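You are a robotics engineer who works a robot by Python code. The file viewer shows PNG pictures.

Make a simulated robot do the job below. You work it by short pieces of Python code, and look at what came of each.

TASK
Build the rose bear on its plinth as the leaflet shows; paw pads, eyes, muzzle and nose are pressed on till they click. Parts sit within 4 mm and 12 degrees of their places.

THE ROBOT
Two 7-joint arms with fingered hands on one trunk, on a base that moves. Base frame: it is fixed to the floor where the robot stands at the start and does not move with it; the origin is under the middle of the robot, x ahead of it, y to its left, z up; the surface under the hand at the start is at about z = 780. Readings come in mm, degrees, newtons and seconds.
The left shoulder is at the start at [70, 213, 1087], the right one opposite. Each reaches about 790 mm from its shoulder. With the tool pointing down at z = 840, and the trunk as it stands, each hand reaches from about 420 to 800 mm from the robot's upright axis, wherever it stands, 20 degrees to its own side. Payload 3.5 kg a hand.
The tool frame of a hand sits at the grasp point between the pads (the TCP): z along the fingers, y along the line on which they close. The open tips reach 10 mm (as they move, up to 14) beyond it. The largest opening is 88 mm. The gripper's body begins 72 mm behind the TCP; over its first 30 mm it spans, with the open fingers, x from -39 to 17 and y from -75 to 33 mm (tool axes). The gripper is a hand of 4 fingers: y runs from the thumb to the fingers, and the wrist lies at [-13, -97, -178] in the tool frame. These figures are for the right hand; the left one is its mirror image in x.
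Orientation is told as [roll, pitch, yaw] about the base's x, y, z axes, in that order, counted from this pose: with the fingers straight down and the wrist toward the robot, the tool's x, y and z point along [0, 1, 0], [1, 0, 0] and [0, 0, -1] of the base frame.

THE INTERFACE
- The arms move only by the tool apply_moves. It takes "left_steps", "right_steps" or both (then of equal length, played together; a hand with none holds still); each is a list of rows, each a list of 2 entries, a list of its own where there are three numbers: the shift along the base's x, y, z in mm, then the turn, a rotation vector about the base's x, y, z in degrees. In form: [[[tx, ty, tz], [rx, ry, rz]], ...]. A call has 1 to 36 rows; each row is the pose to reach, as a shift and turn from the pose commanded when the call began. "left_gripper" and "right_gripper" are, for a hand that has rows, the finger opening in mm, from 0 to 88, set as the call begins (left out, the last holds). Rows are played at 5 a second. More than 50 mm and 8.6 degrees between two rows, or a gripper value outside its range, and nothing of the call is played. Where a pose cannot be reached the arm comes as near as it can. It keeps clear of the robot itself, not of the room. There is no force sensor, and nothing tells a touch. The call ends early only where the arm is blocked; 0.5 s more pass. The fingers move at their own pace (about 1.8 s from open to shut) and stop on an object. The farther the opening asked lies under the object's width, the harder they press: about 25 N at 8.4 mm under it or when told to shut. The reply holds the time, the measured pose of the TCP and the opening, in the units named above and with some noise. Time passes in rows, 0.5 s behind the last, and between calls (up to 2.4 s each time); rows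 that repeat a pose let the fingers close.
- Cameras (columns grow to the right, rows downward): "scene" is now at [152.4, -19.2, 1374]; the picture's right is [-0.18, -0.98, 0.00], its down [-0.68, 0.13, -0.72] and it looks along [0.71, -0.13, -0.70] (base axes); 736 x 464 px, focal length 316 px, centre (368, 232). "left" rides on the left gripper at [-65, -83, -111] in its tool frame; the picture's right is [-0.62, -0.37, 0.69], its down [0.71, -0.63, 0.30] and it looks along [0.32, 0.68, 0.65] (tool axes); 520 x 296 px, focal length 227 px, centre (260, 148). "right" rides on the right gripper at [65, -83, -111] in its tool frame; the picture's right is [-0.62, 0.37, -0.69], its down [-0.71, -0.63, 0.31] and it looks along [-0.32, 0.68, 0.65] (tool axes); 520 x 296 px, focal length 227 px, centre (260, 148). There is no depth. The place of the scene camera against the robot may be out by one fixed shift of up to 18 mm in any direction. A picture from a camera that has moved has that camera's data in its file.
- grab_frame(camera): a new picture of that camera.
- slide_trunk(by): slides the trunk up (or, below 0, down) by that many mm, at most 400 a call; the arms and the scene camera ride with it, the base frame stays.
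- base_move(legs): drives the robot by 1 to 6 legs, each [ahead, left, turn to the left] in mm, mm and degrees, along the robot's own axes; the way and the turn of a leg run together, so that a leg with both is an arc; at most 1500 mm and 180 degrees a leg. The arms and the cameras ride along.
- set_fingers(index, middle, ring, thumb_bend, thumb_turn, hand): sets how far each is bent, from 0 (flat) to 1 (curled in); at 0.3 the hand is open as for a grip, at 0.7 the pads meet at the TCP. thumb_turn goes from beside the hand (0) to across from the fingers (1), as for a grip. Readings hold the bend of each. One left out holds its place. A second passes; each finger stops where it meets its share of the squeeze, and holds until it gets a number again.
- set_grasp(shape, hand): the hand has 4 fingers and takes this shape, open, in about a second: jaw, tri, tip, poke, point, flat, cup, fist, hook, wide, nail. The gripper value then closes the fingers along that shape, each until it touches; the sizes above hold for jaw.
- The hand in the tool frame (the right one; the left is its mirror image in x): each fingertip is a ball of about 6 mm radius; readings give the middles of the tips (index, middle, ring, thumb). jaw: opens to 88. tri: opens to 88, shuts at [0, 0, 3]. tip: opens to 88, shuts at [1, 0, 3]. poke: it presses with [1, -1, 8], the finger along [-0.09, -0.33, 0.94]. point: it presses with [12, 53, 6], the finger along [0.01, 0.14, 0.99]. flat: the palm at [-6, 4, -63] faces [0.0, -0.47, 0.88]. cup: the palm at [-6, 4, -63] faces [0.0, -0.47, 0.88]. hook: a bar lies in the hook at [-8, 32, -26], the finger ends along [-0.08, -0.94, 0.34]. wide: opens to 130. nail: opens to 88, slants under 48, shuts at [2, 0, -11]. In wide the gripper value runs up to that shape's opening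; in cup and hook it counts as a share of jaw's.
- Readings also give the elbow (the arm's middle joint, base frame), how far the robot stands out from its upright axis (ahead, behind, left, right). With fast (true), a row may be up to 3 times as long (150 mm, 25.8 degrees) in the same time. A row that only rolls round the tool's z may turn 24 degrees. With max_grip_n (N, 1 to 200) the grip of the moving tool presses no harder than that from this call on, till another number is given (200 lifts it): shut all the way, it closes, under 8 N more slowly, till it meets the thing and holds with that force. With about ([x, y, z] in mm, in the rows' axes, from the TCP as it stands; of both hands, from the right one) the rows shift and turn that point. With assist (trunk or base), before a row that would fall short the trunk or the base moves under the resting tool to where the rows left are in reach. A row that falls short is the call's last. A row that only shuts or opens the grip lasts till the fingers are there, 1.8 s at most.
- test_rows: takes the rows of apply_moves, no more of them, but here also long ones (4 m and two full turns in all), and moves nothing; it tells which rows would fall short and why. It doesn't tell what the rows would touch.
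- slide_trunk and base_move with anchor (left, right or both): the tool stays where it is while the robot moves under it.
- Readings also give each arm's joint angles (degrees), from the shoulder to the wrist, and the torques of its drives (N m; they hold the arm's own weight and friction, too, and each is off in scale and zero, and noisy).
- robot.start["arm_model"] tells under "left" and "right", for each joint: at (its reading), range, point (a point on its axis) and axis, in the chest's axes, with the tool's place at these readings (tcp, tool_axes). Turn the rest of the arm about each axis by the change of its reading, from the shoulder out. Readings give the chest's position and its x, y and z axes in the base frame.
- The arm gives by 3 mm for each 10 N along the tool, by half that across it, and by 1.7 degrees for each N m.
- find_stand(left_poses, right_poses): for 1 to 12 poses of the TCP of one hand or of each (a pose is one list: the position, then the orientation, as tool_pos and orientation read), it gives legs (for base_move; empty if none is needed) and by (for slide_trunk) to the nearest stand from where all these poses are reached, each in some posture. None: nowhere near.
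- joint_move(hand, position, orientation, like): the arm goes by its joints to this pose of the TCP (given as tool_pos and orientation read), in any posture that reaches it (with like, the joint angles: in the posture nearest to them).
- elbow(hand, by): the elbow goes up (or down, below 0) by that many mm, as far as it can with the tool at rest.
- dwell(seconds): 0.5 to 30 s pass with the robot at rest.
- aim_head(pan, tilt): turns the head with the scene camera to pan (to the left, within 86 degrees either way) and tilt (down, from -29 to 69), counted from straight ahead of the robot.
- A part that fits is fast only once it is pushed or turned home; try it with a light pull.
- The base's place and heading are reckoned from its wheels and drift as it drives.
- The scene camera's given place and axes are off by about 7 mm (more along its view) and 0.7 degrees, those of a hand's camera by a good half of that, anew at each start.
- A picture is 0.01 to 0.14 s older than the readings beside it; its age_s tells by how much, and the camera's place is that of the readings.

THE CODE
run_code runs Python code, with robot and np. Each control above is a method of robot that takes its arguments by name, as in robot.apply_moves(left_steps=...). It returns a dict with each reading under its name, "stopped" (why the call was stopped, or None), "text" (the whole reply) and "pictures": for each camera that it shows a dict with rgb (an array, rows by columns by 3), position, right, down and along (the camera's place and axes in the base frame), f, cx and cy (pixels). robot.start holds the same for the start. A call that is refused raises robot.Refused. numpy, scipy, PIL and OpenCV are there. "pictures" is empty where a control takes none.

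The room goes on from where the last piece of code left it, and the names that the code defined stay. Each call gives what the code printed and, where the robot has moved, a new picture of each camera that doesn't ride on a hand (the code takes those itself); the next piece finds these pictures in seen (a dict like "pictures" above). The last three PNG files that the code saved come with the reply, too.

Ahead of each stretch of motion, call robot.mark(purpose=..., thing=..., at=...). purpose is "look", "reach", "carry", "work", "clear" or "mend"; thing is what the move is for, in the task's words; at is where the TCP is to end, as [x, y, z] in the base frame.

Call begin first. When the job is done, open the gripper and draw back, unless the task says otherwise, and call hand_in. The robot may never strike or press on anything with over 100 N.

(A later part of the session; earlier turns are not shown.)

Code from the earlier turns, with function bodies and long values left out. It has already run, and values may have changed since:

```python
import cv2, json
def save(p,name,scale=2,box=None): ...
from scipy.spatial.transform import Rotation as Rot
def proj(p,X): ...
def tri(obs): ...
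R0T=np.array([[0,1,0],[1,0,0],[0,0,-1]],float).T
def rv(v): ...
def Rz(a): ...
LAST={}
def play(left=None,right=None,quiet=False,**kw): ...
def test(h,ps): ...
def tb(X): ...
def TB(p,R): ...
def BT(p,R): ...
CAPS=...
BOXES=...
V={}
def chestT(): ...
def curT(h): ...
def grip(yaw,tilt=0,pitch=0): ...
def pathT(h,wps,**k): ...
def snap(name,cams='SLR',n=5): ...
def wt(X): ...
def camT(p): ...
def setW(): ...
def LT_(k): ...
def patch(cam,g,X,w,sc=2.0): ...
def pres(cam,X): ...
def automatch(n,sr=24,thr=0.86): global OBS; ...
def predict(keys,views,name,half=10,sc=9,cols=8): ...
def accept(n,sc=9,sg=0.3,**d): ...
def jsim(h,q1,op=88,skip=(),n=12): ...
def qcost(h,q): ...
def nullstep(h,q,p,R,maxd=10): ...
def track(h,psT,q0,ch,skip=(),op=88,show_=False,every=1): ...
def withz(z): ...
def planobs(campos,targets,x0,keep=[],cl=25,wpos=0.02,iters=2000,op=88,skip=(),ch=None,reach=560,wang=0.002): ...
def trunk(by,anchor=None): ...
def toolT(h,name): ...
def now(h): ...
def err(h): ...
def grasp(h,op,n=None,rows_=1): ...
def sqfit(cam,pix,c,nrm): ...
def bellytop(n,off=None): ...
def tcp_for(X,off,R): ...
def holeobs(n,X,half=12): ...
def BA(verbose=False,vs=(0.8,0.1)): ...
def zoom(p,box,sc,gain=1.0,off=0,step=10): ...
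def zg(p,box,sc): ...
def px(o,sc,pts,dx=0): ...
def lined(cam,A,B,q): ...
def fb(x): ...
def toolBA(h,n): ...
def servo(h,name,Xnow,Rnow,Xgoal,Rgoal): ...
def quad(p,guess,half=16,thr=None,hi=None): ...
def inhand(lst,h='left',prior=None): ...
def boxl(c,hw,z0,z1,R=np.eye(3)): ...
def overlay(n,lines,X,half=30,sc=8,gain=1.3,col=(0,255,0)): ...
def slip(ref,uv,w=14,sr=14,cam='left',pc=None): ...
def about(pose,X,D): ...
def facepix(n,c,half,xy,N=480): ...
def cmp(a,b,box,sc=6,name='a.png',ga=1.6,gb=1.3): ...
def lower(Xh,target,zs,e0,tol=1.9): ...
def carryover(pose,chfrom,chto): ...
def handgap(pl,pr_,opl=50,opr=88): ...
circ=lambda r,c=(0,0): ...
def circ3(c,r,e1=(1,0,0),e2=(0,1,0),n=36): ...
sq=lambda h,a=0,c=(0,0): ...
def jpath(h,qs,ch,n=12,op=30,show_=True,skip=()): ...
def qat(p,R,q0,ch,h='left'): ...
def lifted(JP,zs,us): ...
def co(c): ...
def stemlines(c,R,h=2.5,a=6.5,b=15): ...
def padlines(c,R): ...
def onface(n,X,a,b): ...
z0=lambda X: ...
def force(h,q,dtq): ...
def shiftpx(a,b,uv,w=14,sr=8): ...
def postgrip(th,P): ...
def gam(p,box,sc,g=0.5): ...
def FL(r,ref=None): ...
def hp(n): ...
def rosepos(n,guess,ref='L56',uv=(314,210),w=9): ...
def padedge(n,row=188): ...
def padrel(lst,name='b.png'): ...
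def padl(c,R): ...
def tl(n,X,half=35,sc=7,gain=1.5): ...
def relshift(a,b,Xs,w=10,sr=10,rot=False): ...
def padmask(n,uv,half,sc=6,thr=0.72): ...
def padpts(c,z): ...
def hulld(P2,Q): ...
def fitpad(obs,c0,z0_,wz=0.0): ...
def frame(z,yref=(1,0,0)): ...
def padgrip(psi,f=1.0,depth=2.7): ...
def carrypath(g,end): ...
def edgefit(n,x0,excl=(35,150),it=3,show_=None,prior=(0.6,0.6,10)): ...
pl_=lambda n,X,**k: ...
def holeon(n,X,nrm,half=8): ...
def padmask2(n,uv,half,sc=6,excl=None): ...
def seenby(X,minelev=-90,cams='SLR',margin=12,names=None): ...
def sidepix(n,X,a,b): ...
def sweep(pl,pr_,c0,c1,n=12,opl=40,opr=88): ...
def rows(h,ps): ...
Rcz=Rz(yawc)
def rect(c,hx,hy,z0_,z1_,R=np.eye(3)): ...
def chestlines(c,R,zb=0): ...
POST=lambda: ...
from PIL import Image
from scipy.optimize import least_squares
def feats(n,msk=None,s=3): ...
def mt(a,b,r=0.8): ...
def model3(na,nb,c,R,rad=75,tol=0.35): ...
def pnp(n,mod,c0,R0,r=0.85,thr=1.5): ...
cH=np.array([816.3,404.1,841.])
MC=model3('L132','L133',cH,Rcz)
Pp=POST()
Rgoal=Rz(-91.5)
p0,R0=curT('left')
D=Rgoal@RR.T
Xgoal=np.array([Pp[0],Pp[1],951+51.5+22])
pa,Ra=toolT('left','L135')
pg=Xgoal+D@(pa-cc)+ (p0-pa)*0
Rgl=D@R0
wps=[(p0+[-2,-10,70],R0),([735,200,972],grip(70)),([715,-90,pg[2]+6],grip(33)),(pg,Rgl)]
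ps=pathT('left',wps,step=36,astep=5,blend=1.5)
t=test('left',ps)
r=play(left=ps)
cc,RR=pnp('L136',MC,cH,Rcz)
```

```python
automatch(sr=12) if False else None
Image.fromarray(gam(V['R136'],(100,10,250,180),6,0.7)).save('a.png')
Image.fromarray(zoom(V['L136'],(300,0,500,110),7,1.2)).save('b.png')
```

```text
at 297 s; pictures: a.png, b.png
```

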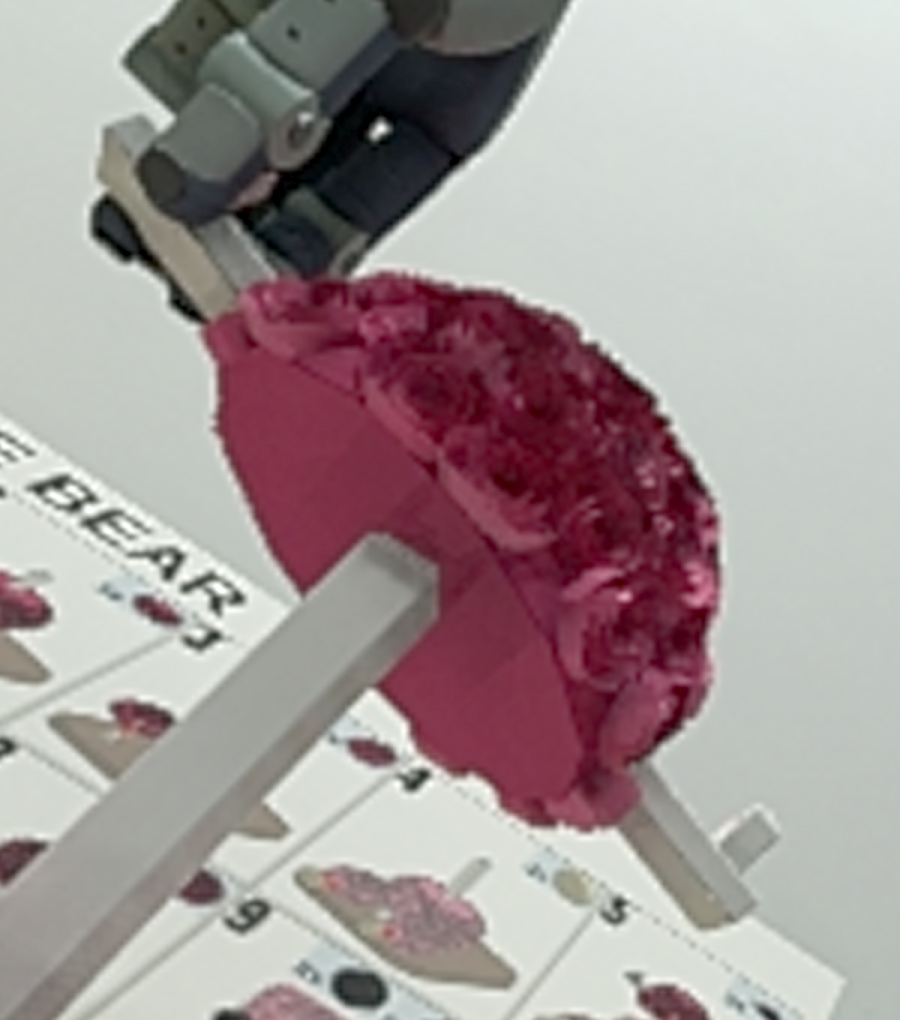

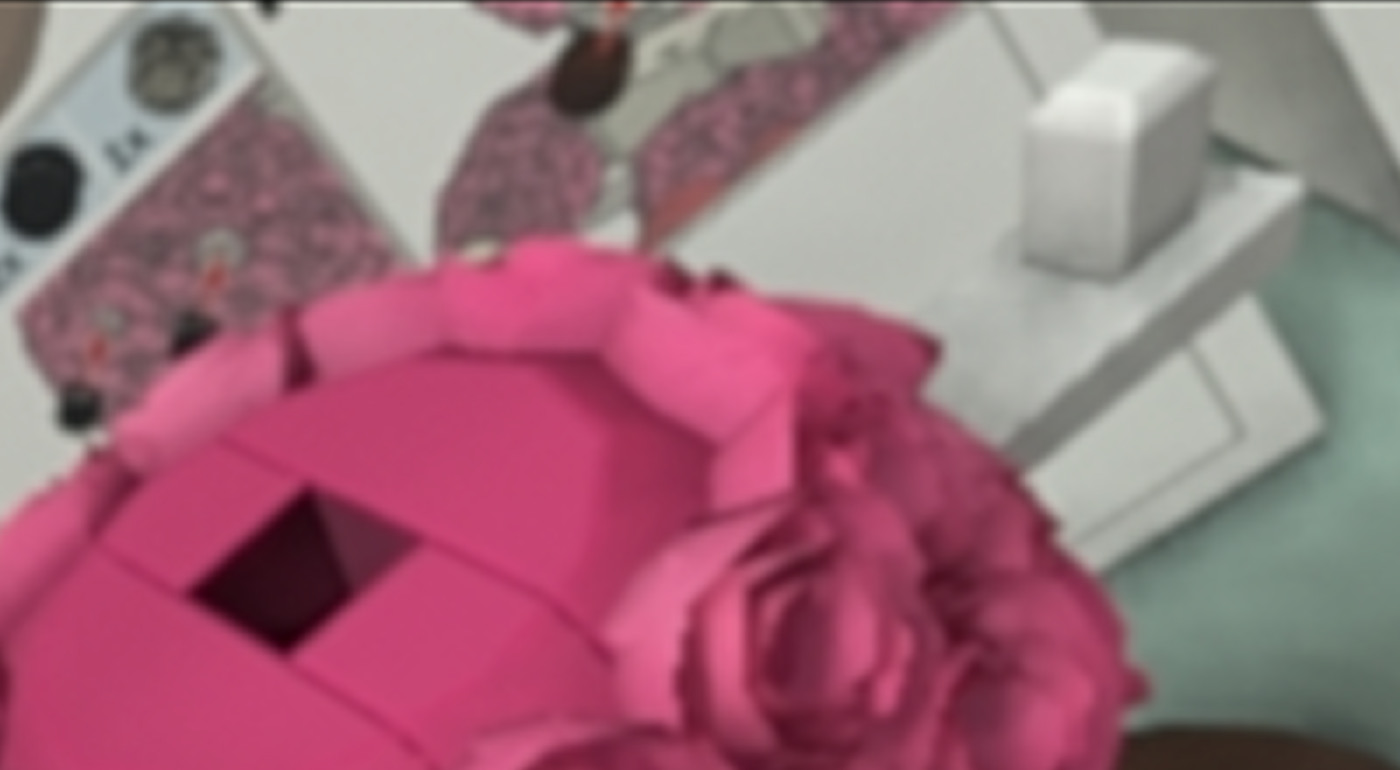

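```python
def fitpose(obs,c0,R0,pr=True):
    cams={n:camT(V[n]) for n,_,_ in obs}
    f=lambda x:np.concatenate([proj(cams[n],c0+x[:3]+rv(x[3:])@R0@np.array(P,float))-np.array(uv) for n,P,uv in obs])
    s=least_squares(f,np.zeros(6),loss='soft_l1',f_scale=0.7);c=c0+s.x[:3];R=rv(s.x[3:])@R0
    if pr: print('c',c.round(1),'zyx',Rot.from_matrix(R).as_euler('ZYX',degrees=True).round(1),'zaxis',np.degrees(R[:2,2]).round(1),'\n res',s.fun.reshape(-1,2).round(1).tolist())
    return c,R
Lz=lambda x,y:(300+x/7,y/7);Rq=lambda x,y:(100+x/6,10+y/6)
obs=[('L136',(6,6,0),Lz(312,487)),('L136',(6,-6,0),Lz(420,543)),('L136',(-6,-6,0),Lz(287,657)),('L136',(-6,6,0),Lz(188,597)),
('L136',(75.3,0,-19.7),Lz(1125,72)),('L136',(71.3,-4,-37),Lz(1118,280)),('L136',(71.3,4,-37),Lz(1022,262)),('L136',(79.3,-4,-37),Lz(1195,205)),('L136',(83,-8,-37),Lz(1303,180)),('L136',(83,-8,-44.5),Lz(1297,245)),
('R136',(83,-8,-44.5),Rq(735,920)),('R136',(83,-8,-37),Rq(755,903)),('R136',(83,8,-44.5),Rq(703,930)),('R136',(75.3,0,-19.7),Rq(765,822)),('R136',(-83,-8,-44.5),Rq(103,130)),('R136',(-83,-8,-37),Rq(145,113)),('R136',(-83,8,-44.5),Rq(100,175))]
cc,RR=fitpose(obs,Xgoal,Rgoal)
fitpose(obs[:10],Xgoal,Rgoal)
print('bottom hole',cc+RR@[0,0,-51.5],'post',POST())
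def CL(c,R): return [(c+R@(a-[0,0,841]),c+R@(b-[0,0,841])) for a,b in chestlines(np.zeros(3),np.eye(3),0)]+rect(c,6.3,6.3,-51.5,-51.5,R)+circ_(c,R)
def circ_(c,R):
    t=np.linspace(0,2*np.pi,25);P=[c+R@[48*np.cos(a),42*np.sin(a),-51.5] for a in t];return list(zip(P[:-1],P[1:]))
PL=boxl([Pp[0],Pp[1],0],5.85,860,951,Rz(-1.5))
Image.fromarray(overlay('R136',CL(cc,RR)+PL,cc-[0,0,50],half=90,sc=6)).save('a.png')
Image.fromarray(overlay('L136',CL(cc,RR)+PL,cc-[0,0,40],half=140,sc=4)).save('b.png')
```

```text
c [ 675.6 -374.7 1008.6] zyx [-70.7  10.9   0.7] zaxis [  3.  -10.5] 
 res [[-0.7, -0.4], [0.2, -1.0], [0.7, -0.3], [0.0, -0.2], [-0.2, -3.1], [0.8, -0.2], [0.7, -0.4], [1.1, 0.4], [-1.2, 0.5], [-1.9, 2.0], [-0.2, 0.5], [0.7, -0.8], [-1.1, 0.2], [1.2, -0.4], [-2.6, -1.1], [-2.4, -0.8], [-3.7, 0.4]]
c [ 677.6 -374.3 1006.3] zyx [-71.6  10.2   0.4] zaxis [ 2.9 -9.7] 
 res [[-0.6, 0.3], [-0.4, -0.3], [0.4, 0.1], [0.4, 0.1], [-0.4, -2.7], [0.9, -0.3], [1.1, -0.6], [1.4, 0.3], [-1.0, 0.4], [-1.6, 1.7]]
bottom hole [ 672.94 -365.24  958.04] post [ 651.11 -371.87  950.85]
at 297 s; pictures: a.png, b.png
```

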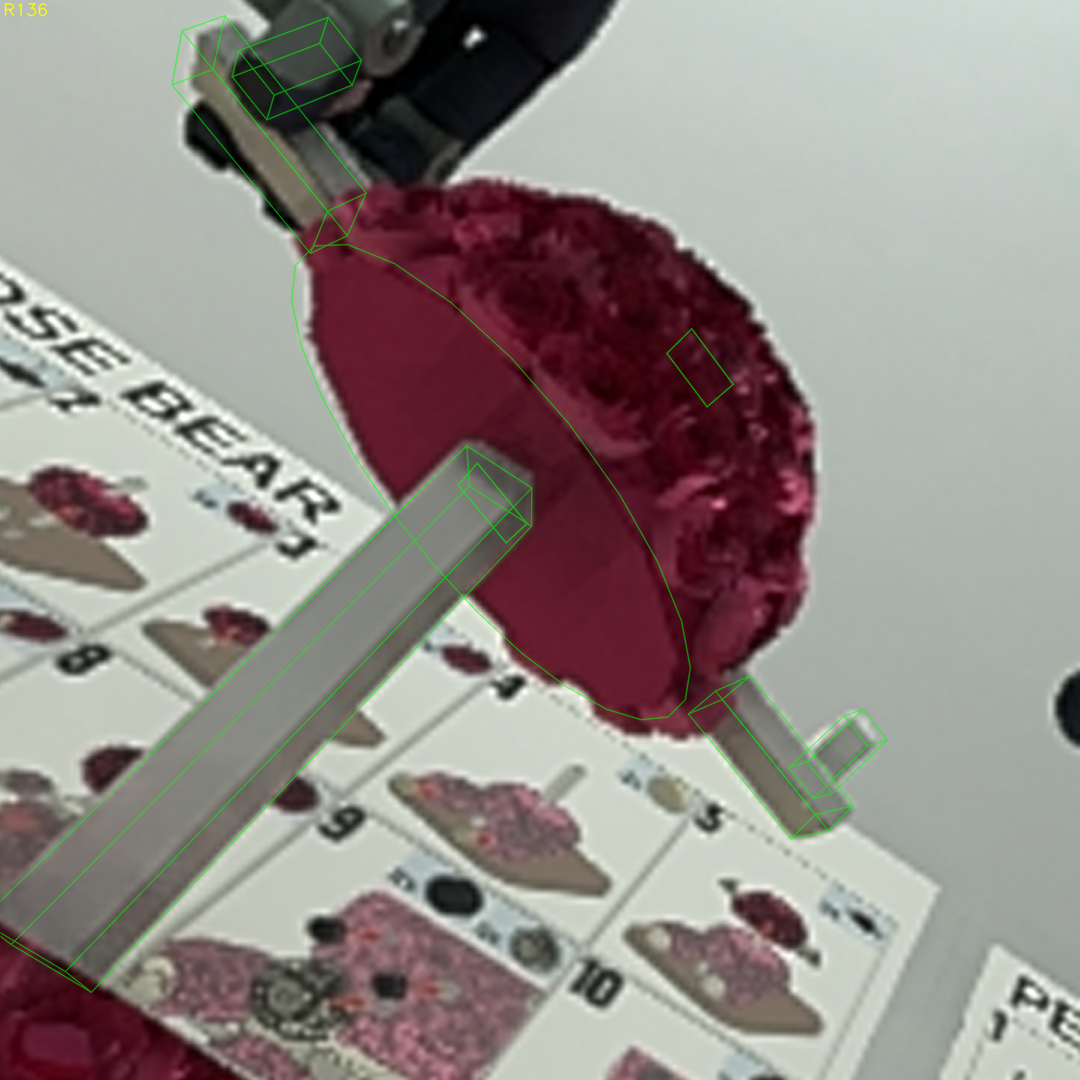

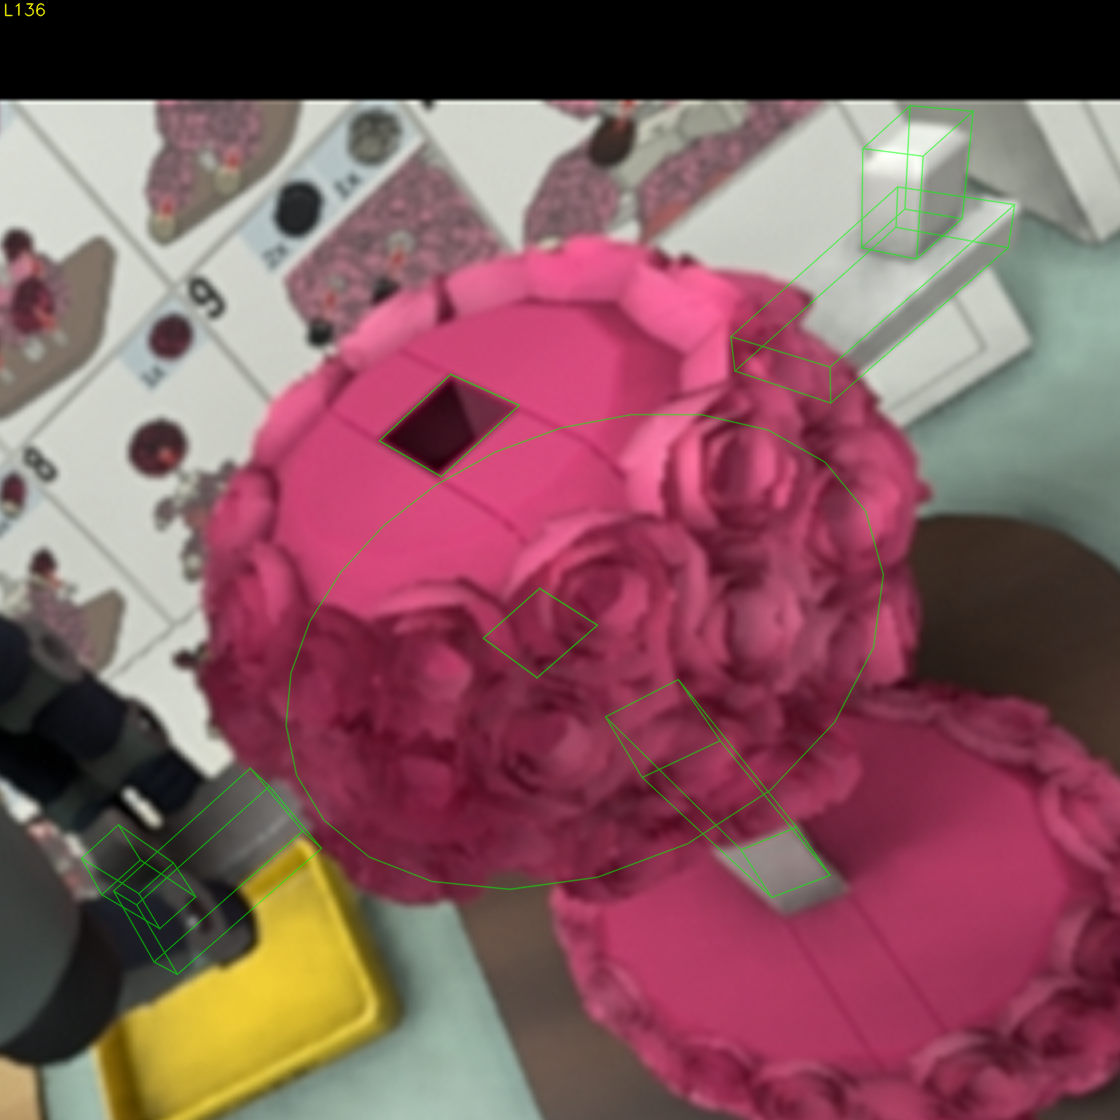

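```python
Xb=cc+RR@[0,0,-51.5]
pg,Rgl=servo('left','L136',Xb,RR,[Pp[0],Pp[1],962],Rgoal)
print(pg,Rot.from_matrix(Rgl@R0T.T).as_euler('ZYX',degrees=True))
ps=pathT('left',[(pg,Rgl)],step=20,astep=5);t=test('left',ps);print(t[:200],len(ps))
assert t.startswith('every')
robot.mark(purpose='carry',thing='chest',at=tb(pg).round().tolist())
r=play(left=ps)
print(r['left_fingertips'])
snap('137','LR',3)
cg=np.array([Pp[0],Pp[1],962+51.5])
Image.fromarray(overlay('R137',CL(cg,Rgoal)+PL,cg-[0,0,50],half=90,sc=6)).save('a.png')
Image.fromarray(overlay('L137',CL(cg,Rgoal)+PL,cg-[0,0,40],half=140,sc=4)).save('b.png')
```

```text
[ 658.81 -302.87  977.46] [ -6.67  -2.47 -13.32]
every row is in reach
left fingertips at the last pose, as now bent (base frame): [[625.0, -386.0, 976.0], [627.0, -373.0, 973.0], [619.0, -344.0, 1026.0], [604.0, -375.0, 975.0]] 7
left pos [ 617.4 -376.5  977.8] rpy [-13.2, -2.4, -13.1] err [-0.91  1.57  0.34] [0.13 0.04 0.2 ] open 7.4 
  q [140.0, -0.8, 23.1, 120.2, 36.5, 14.5, 51.2] elb [492.8, -173.6, 1396.0] tq [11.67, 2.42, 0.63, -2.96, 0.49, 0.4, 0.11]
  t 298.9 chest [161.0, -96.2, 1187.6] base [160.3, -89.3, -48.4]
[[-9.4, 7.7, 3.5], [8.0, 8.9, 3.5], [21.6, -4.5, -54.9], [1.7, -14.2, 2.6]]
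at 299 s; pictures: scene, a.png, b.png
```

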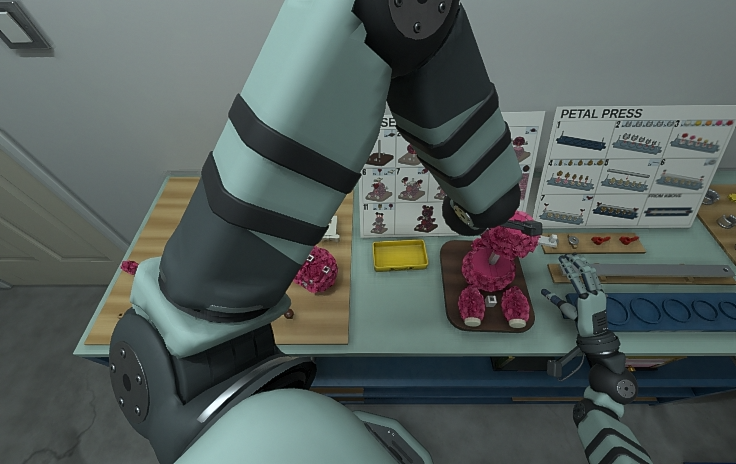

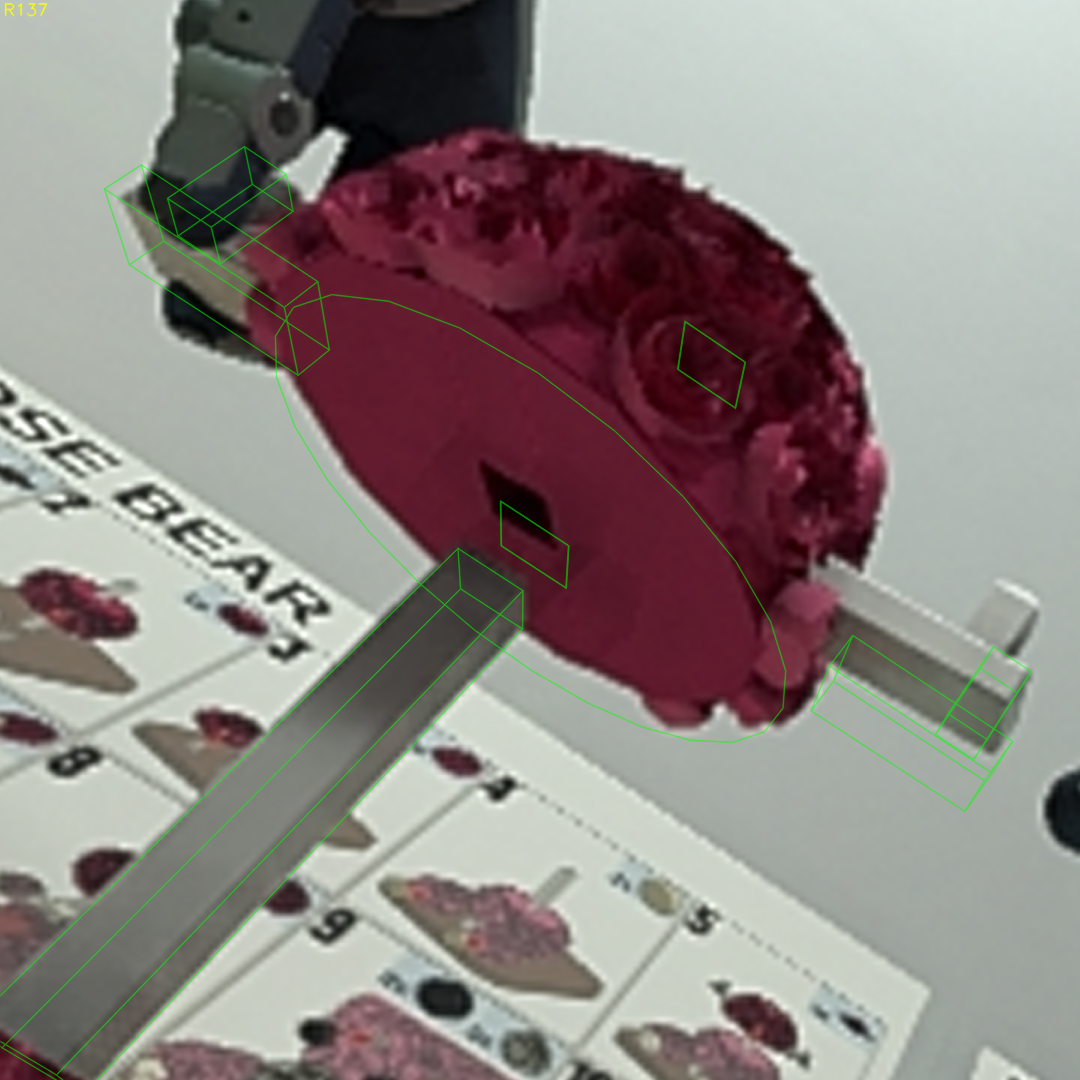

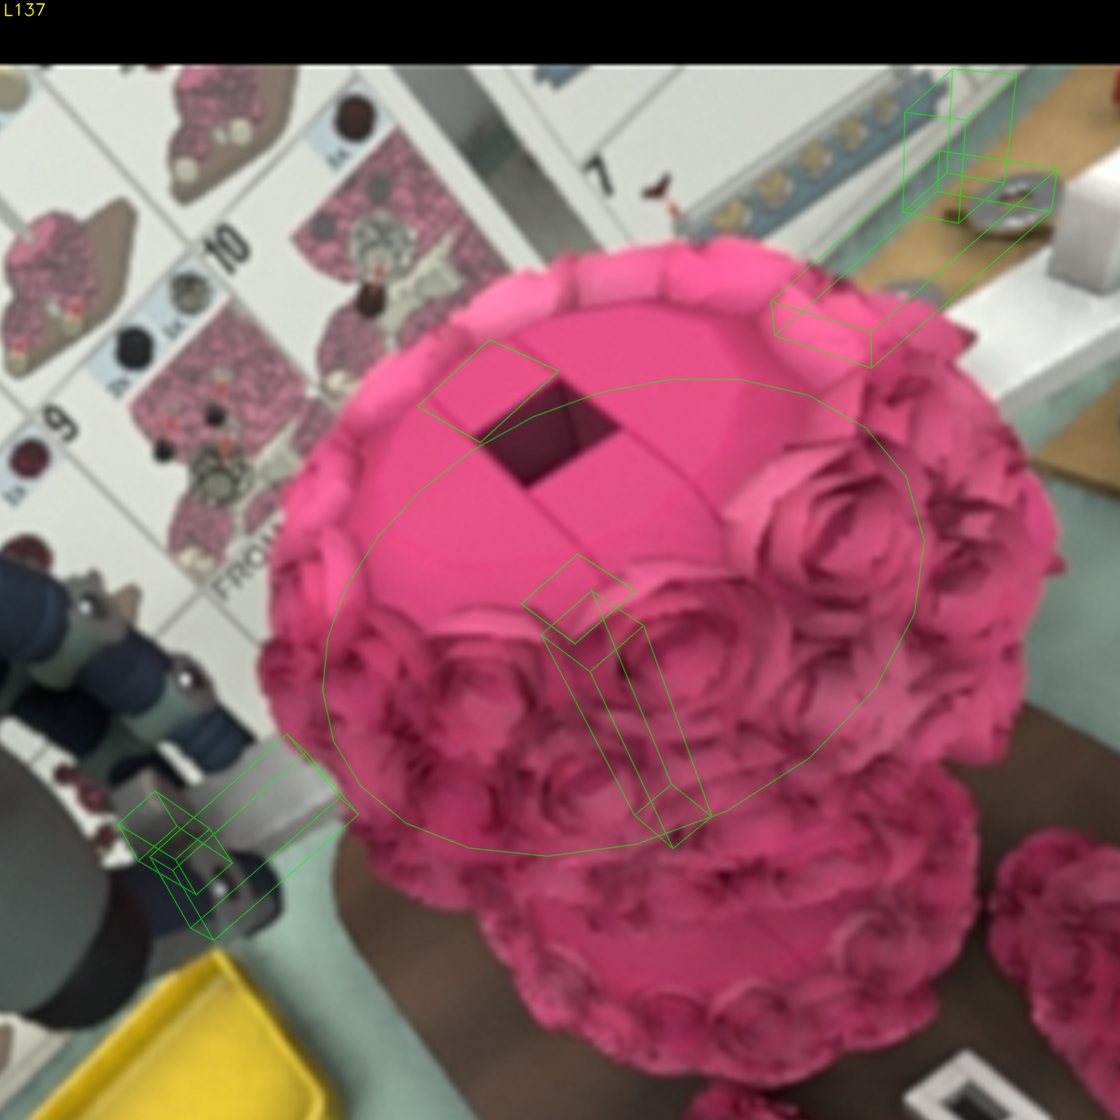

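```python
def holepx(n,g,half=26):
    Q=quad(V[n],g,half);return Q.mean(0),len(Q)/36
cam=camT(V['L137']);u0,v0=proj(cam,cg-[0,0,40]);g=np.array([u0-140+545/4,v0-140+435/4]);print(g,holepx('L137',g))
def darkhole(rgb):
    f=rgb.astype(float);m=((f[...,0]<110)&(f[...,0]>f[...,1]*1.4)).astype(np.uint8)
    n,lab,st,ce=cv2.connectedComponentsWithStats(m);best=None
    for i in range(1,n):
        if 200<st[i,4]<900:
            ring=cv2.dilate((lab==i).astype(np.uint8),np.ones((9,9)))-cv2.dilate((lab==i).astype(np.uint8),np.ones((5,5)))
            sc=f[...,0][ring>0].mean()
            if best is None or sc>best[0]:best=(sc,ce[i]+0.5,st[i,4])
    return best
for i in range(4):
    r=robot.dwell(seconds=0.5);LAST.update(r)
    p=robot.grab_frame(camera='left')['pictures']['left']
    print(r['time_s'],r['left_fingertips'],darkhole(np.asarray(p['rgb'])))
```

```text
[359.47  92.61] (array([359.62,  92.33]), 496.3333333333333)
299.4 [[-8.0, 9.2, 2.5], [6.0, 9.5, 3.4], [21.6, -4.5, -54.9], [0.2, -14.0, 2.1]] (np.float64(175.075), array([356.21,  87.25]), np.int32(447))
299.9 [[-8.8, 9.1, 3.1], [8.1, 7.8, 4.3], [21.6, -4.5, -54.9], [-1.5, -13.8, 1.7]] (np.float64(172.2316176470588), array([349.87,  81.84]), np.int32(394))
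300.4 [[-8.8, 9.1, 3.1], [11.7, 4.9, 2.5], [21.6, -4.5, -54.9], [-4.6, -14.0, 1.8]] (np.float64(170.90725806451613), array([346.1 ,  79.93]), np.int32(338))
300.9 [[-8.7, 9.3, 2.9], [4.2, 9.2, 3.2], [21.6, -4.5, -54.9], [-2.6, -13.6, 1.4]] (np.float64(167.90942028985506), array([351.13,  78.84]), np.int32(400))
at 301 s; pictures: scene
```

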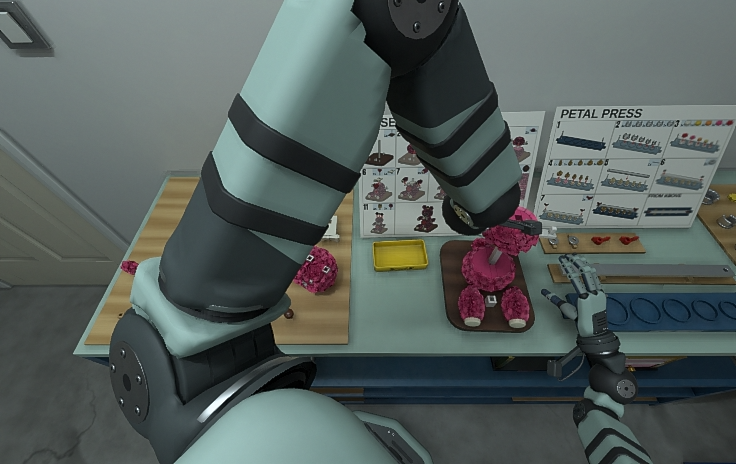

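```python
def look(k,cg=cg,R=Rgoal):
    snap(str(k),'LR',2)
    Image.fromarray(overlay('R%d'%k,CL(cg,R)+PL,cg-[0,0,50],half=90,sc=6)).save('a.png')
    Image.fromarray(overlay('L%d'%k,CL(cg,R)+PL,cg-[0,0,40],half=140,sc=4)).save('b.png')
look(138)
print(LAST['text'])
```

```text
time_s: 300.9
left_tool_pos: [618.8, -377.4, 977.5]
left_orientation: [-13.2, -2.4, -13.0]
left_opening: 7.3
left_shape: tri
left_bend: [0.66, 0.67, 1.0, 0.62, 1.0]
left_fingertips: [[-8.7, 9.3, 2.9], [4.2, 9.2, 3.2], [21.6, -4.5, -54.9], [-2.6, -13.6, 1.4]]
left_joint angles: [140.0, -0.7, 23.0, 120.1, 36.5, 14.4, 51.1]
left_joint torques: [11.57, 1.86, 0.7, -2.85, 0.52, 0.47, 0.1]
left_elbow: [494.1, -170.2, 1396.8]
right_tool_pos: [532.6, -537.1, 898.8]
right_orientation: [24.7, -76.9, -11.8]
right_opening: 86.1
right_shape: jaw
right_bend: [0.31, 0.3, 0.3, 0.33, 0.97]
right_fingertips: [[5.0, 49.3, 2.2], [-8.9, 50.1, 3.2], [-23.1, 49.9, -0.3], [-0.8, -50.2, 0.8]]
right_joint angles: [44.0, 10.5, 87.3, 28.2, -70.0, -44.4, -74.8]
right_joint torques: [11.26, -0.56, 2.45, 1.5, -1.14, 0.2, 0.0]
right_elbow: [162.7, -456.7, 974.0]
trunk travel left (down, up): [-751.0, 89.0]
robot x, y, heading: [160.3, -89.3, -48.4]
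stands out: [619.0, 265.0, 271.0, 298.0]
chest position: [160.9, -96.3, 1187.6]
chest axes: [[0.6629, -0.7487, -0.0034], [0.7487, 0.6629, 0.0002], [0.0021, -0.0026, 1.0]]
head pan, tilt: [42.0, 54.0]
at 301 s; pictures: a.png, b.png
```

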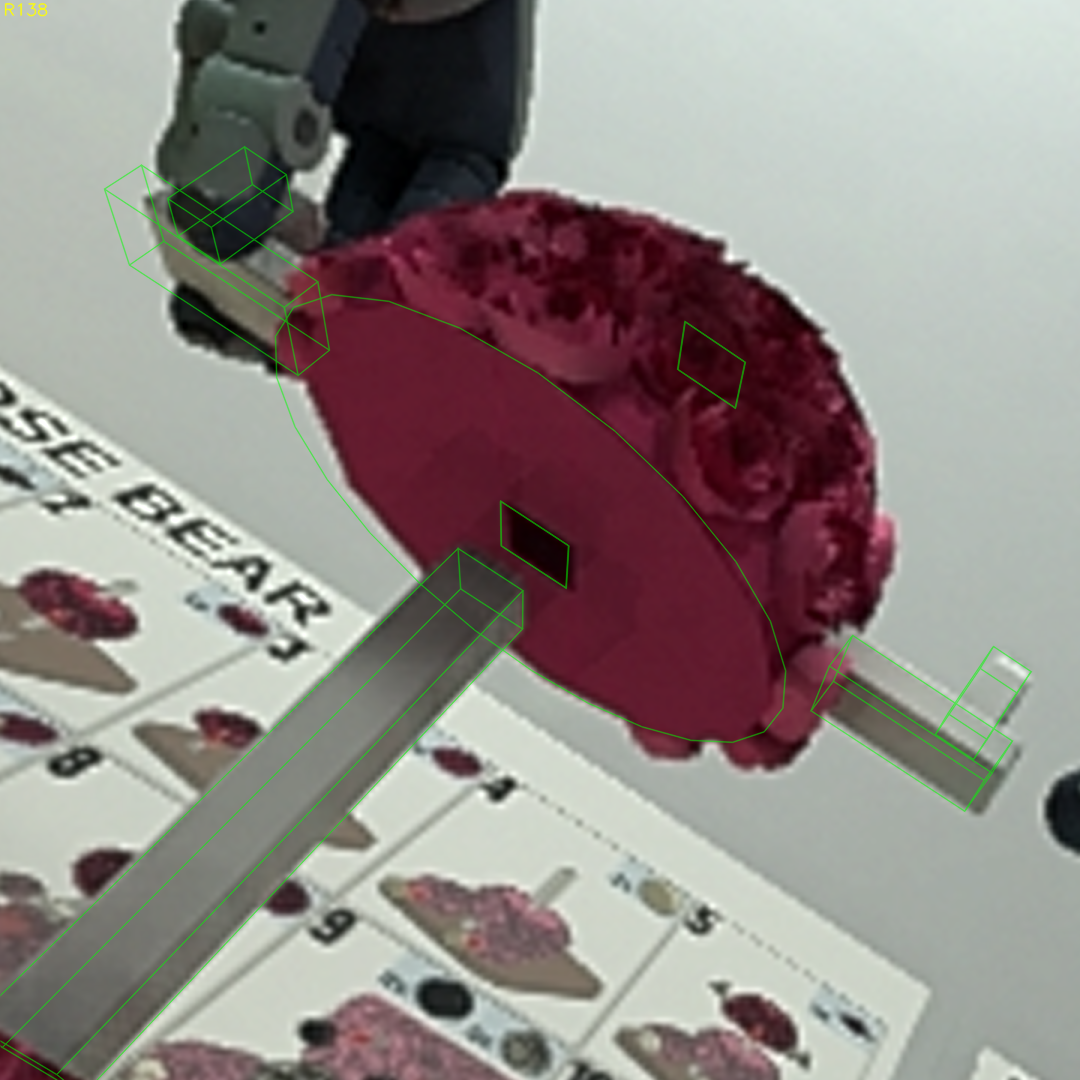

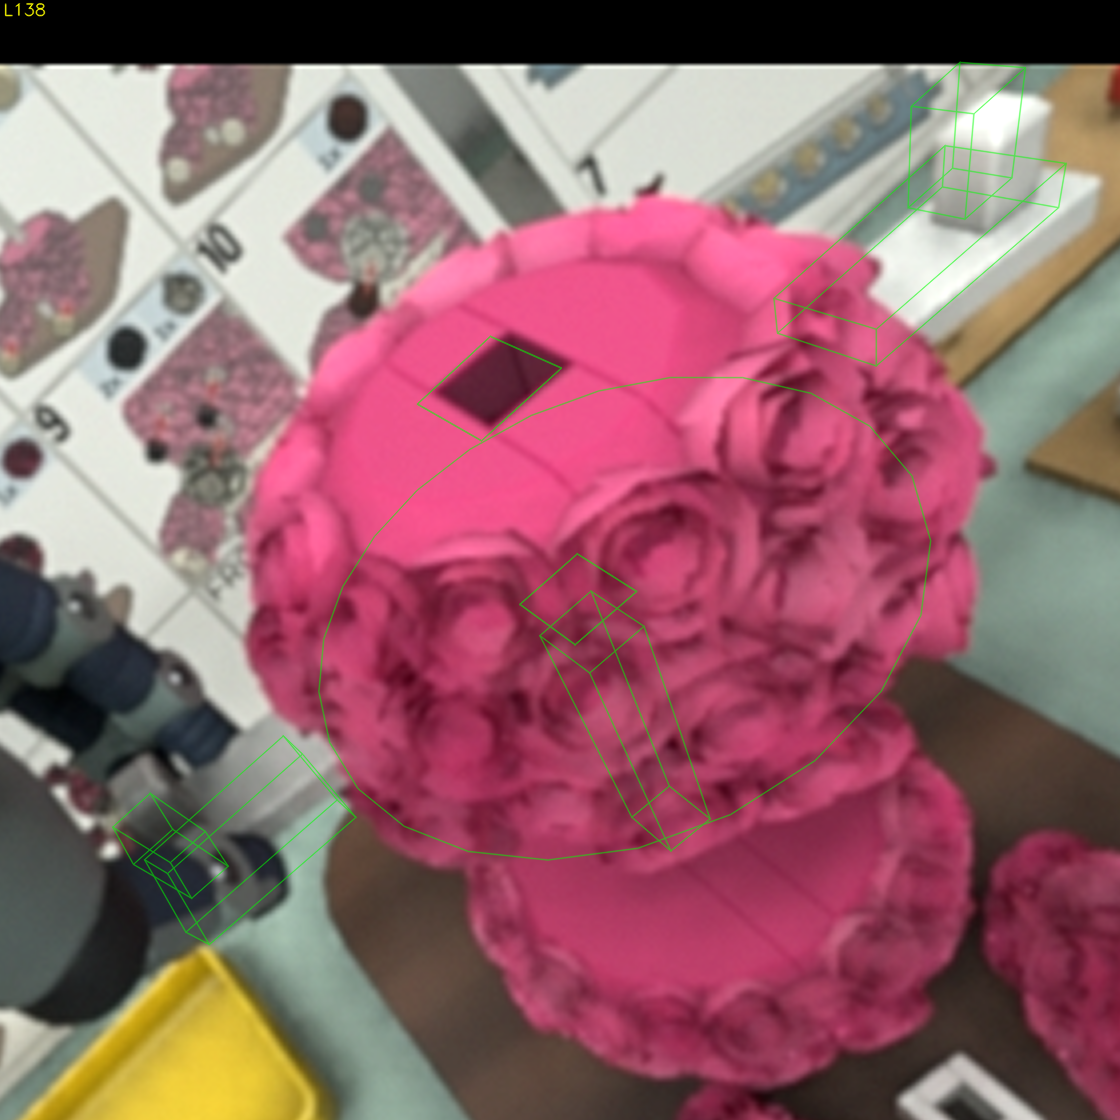

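```python
pg,Rgl=curT('left')
robot.mark(purpose='carry',thing='chest',at=tb(pg-[0,0,106]).round().tolist())
tq0=np.array(LAST['left_joint torques'])
r=play(left=[TB(pg+[0,0.6,-10],Rgl),TB(pg+[0,0.6,-17],Rgl)])
print(r['left_fingertips']);FL(r,tq0)
look(139,cg-[0,0,17])
```

```text
left pos [ 617.5 -376.4  960.4] rpy [-13.2, -2.5, -12.8] err [-0.88  1.08 -0.06] [ 0.11 -0.05  0.5 ] open 7.3 
  q [137.0, -1.6, 22.5, 119.6, 36.7, 16.9, 52.5] elb [496.0, -180.2, 1386.4] tq [11.04, 1.08, 1.52, -2.39, 0.1, 0.5, 0.06]
  t 302.6 chest [160.1, -94.6, 1187.3] base [160.3, -89.3, -48.4]
[[-9.5, 8.2, 3.0], [7.0, 7.7, 2.7], [21.6, -4.5, -54.9], [-0.8, -14.3, 1.7]]
   F [-1.9 -0.7 -0.7]
at 303 s; pictures: scene, a.png, b.png
```

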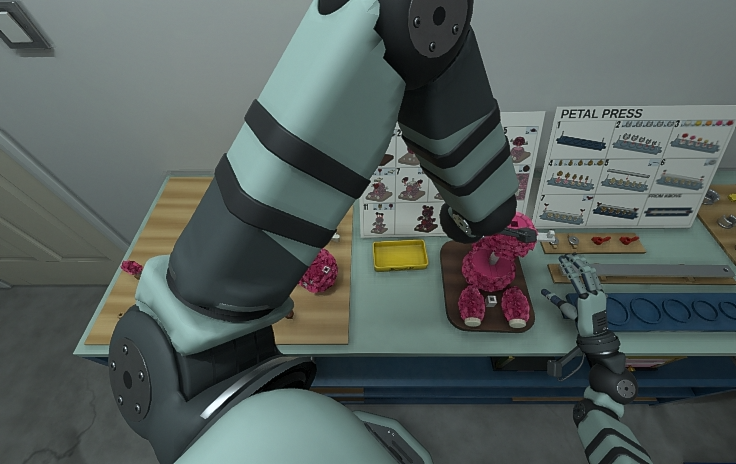

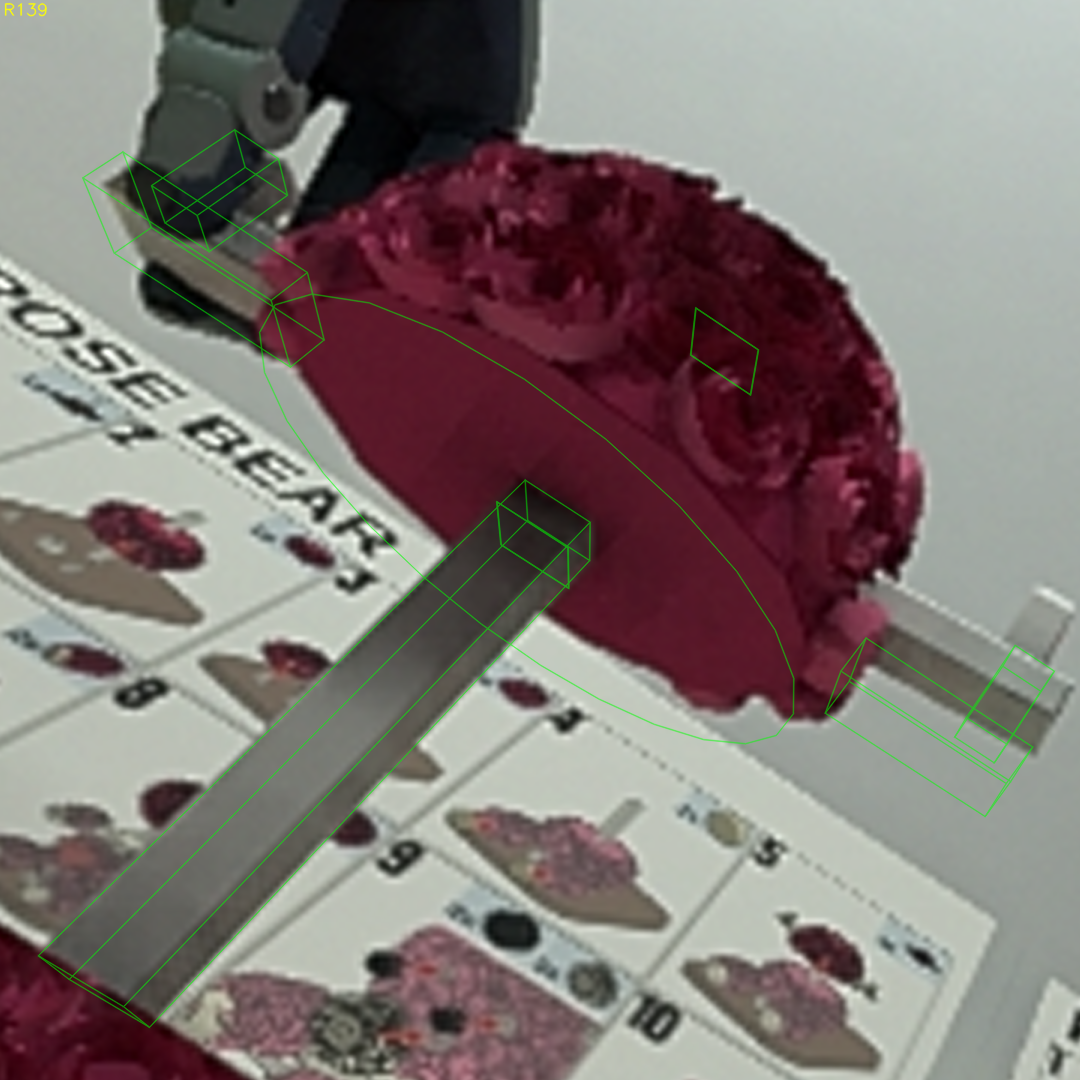

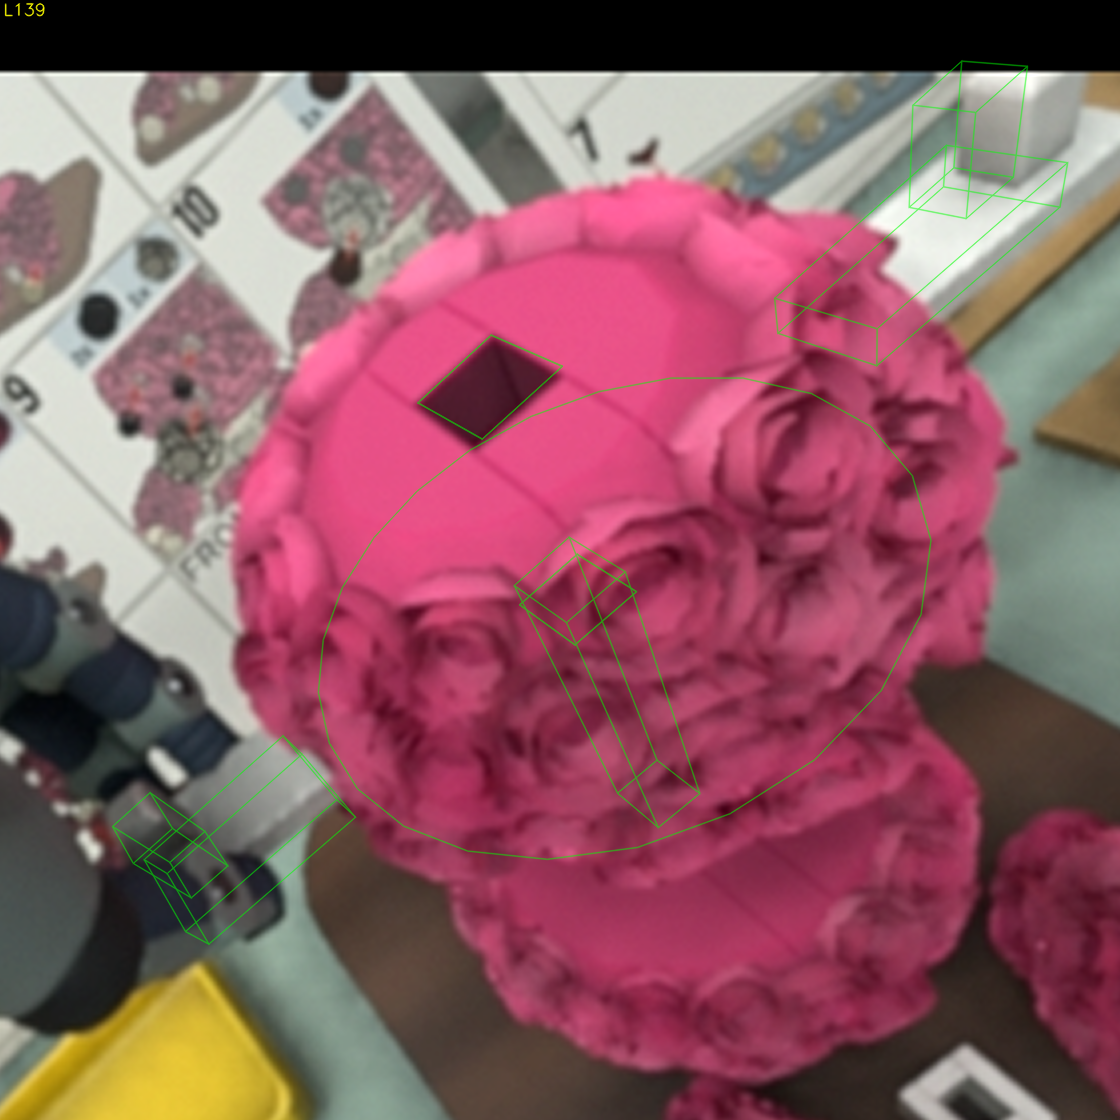

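```python
def unz(n,X,half,sc):
    u0,v0=proj(camT(V[n]),X);return lambda x,y:(u0-half+x/sc,v0-half+y/sc)
c9=cg-[0,0,17]
Rq=unz('R139',c9-[0,0,50],90,6);Lz=unz('L139',c9-[0,0,40],140,4)
def chobs(k,Lp,Rp):
    LP=[(6,6,0),(6,-6,0),(-6,-6,0),(-6,6,0),(71.3,-4,-37),(71.3,4,-37),(79.3,-4,-37)]
    RP_=[(82,-8,-44.5),(82,-8,-37),(82,8,-44.5),(75.3,0,-21),(-81,-8,-44.5)]
    return [('L%d'%k,P,Lz(*p)) for P,p in zip(LP,Lp) if p]+[('R%d'%k,P,Rq(*p)) for P,p in zip(RP_,Rp) if p]
obs=chobs(139,[(493,335),(562,368),(478,447),(418,402),(1015,185),(955,172),(1075,145)],[(1060,712),(1075,688),(1036,752),(1052,598),(102,185)])
cc,RR=fitpose(obs,c9,Rgoal);print('bottom hole',cc+RR@[0,0,-51.5],POST())
Image.fromarray(gam(V['R139'],(150,85,190,125),20,0.5)).save('a.png')
Image.fromarray(gam(V['R138'],(150,85,190,125),20,0.5)).save('b.png')
```

```text
c [ 645.8 -368.8 1001.9] zyx [-94.6  -2.6   3.6] zaxis [-3.4  2.8] 
 res [[-0.1, -0.8], [0.1, 0.9], [0.2, -0.1], [-0.5, -0.0], [0.8, 0.3], [0.4, -0.4], [-0.3, -1.4], [-4.0, 0.5], [-3.0, -1.5], [-3.4, 0.1], [0.1, 1.7], [-0.4, -0.0]]
bottom hole [ 648.81 -371.3   950.57] [ 651.11 -371.87  950.85]
at 303 s; pictures: a.png, b.png
```

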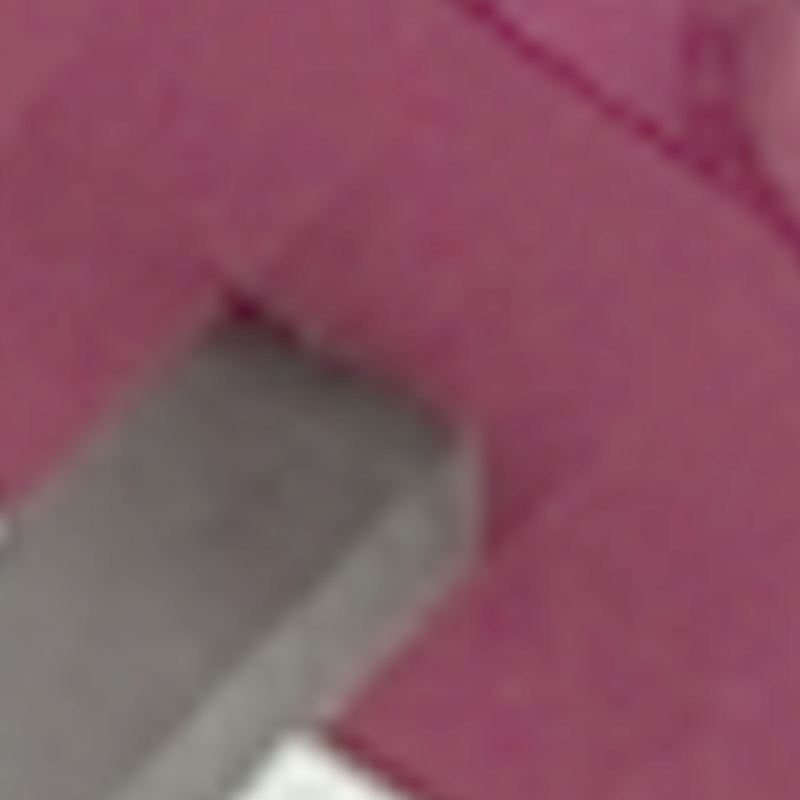

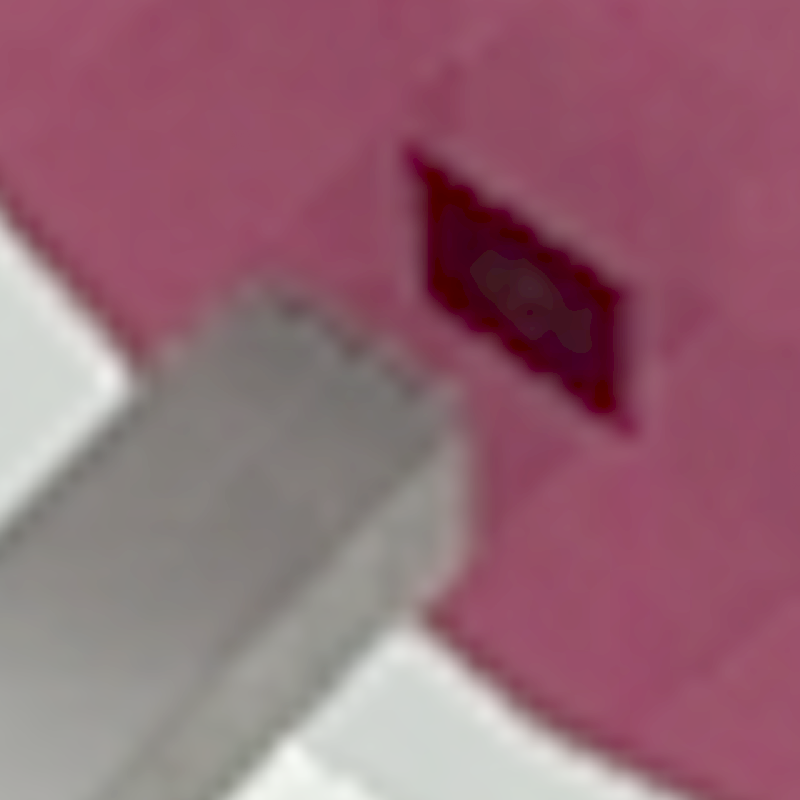

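```python
pc,Rc=curT('left');D=Rgoal@RR.T;X=np.array([651,-372,950.])
p1=X+D@(pc-X);R1=D@Rc;print(p1-pc)
r=play(left=[TB(p1+[0.8,0,0],R1),TB(p1+[0.8,0,-3],R1),TB(p1+[0.8,0,-8],R1)])
print(r['left_fingertips']);FL(r,tq0)
c9=np.array([Pp[0],Pp[1],1002-8]);look(140,c9)
```

```text
[-2.96 -0.24  2.95]
left pos [ 615.6 -376.4  955. ] rpy [-10.8, 1.2, -10.2] err [-0.61  1.06 -0.41] [ 0.09 -0.05  0.09] open 7.2 
  q [136.3, -1.8, 23.2, 116.4, 37.1, 9.6, 52.4] elb [494.5, -183.5, 1380.6] tq [12.46, 1.92, 1.84, -2.95, -0.2, 0.67, 0.11]
  t 303.6 chest [160.2, -94.4, 1187.3] base [160.3, -89.3, -48.4]
[[-9.5, 8.2, 3.0], [6.2, 8.3, 3.3], [21.6, -4.5, -54.9], [0.2, -13.6, 1.8]]
   F [-2.5 -0.7  2.7]
at 304 s; pictures: scene, a.png, b.png
```

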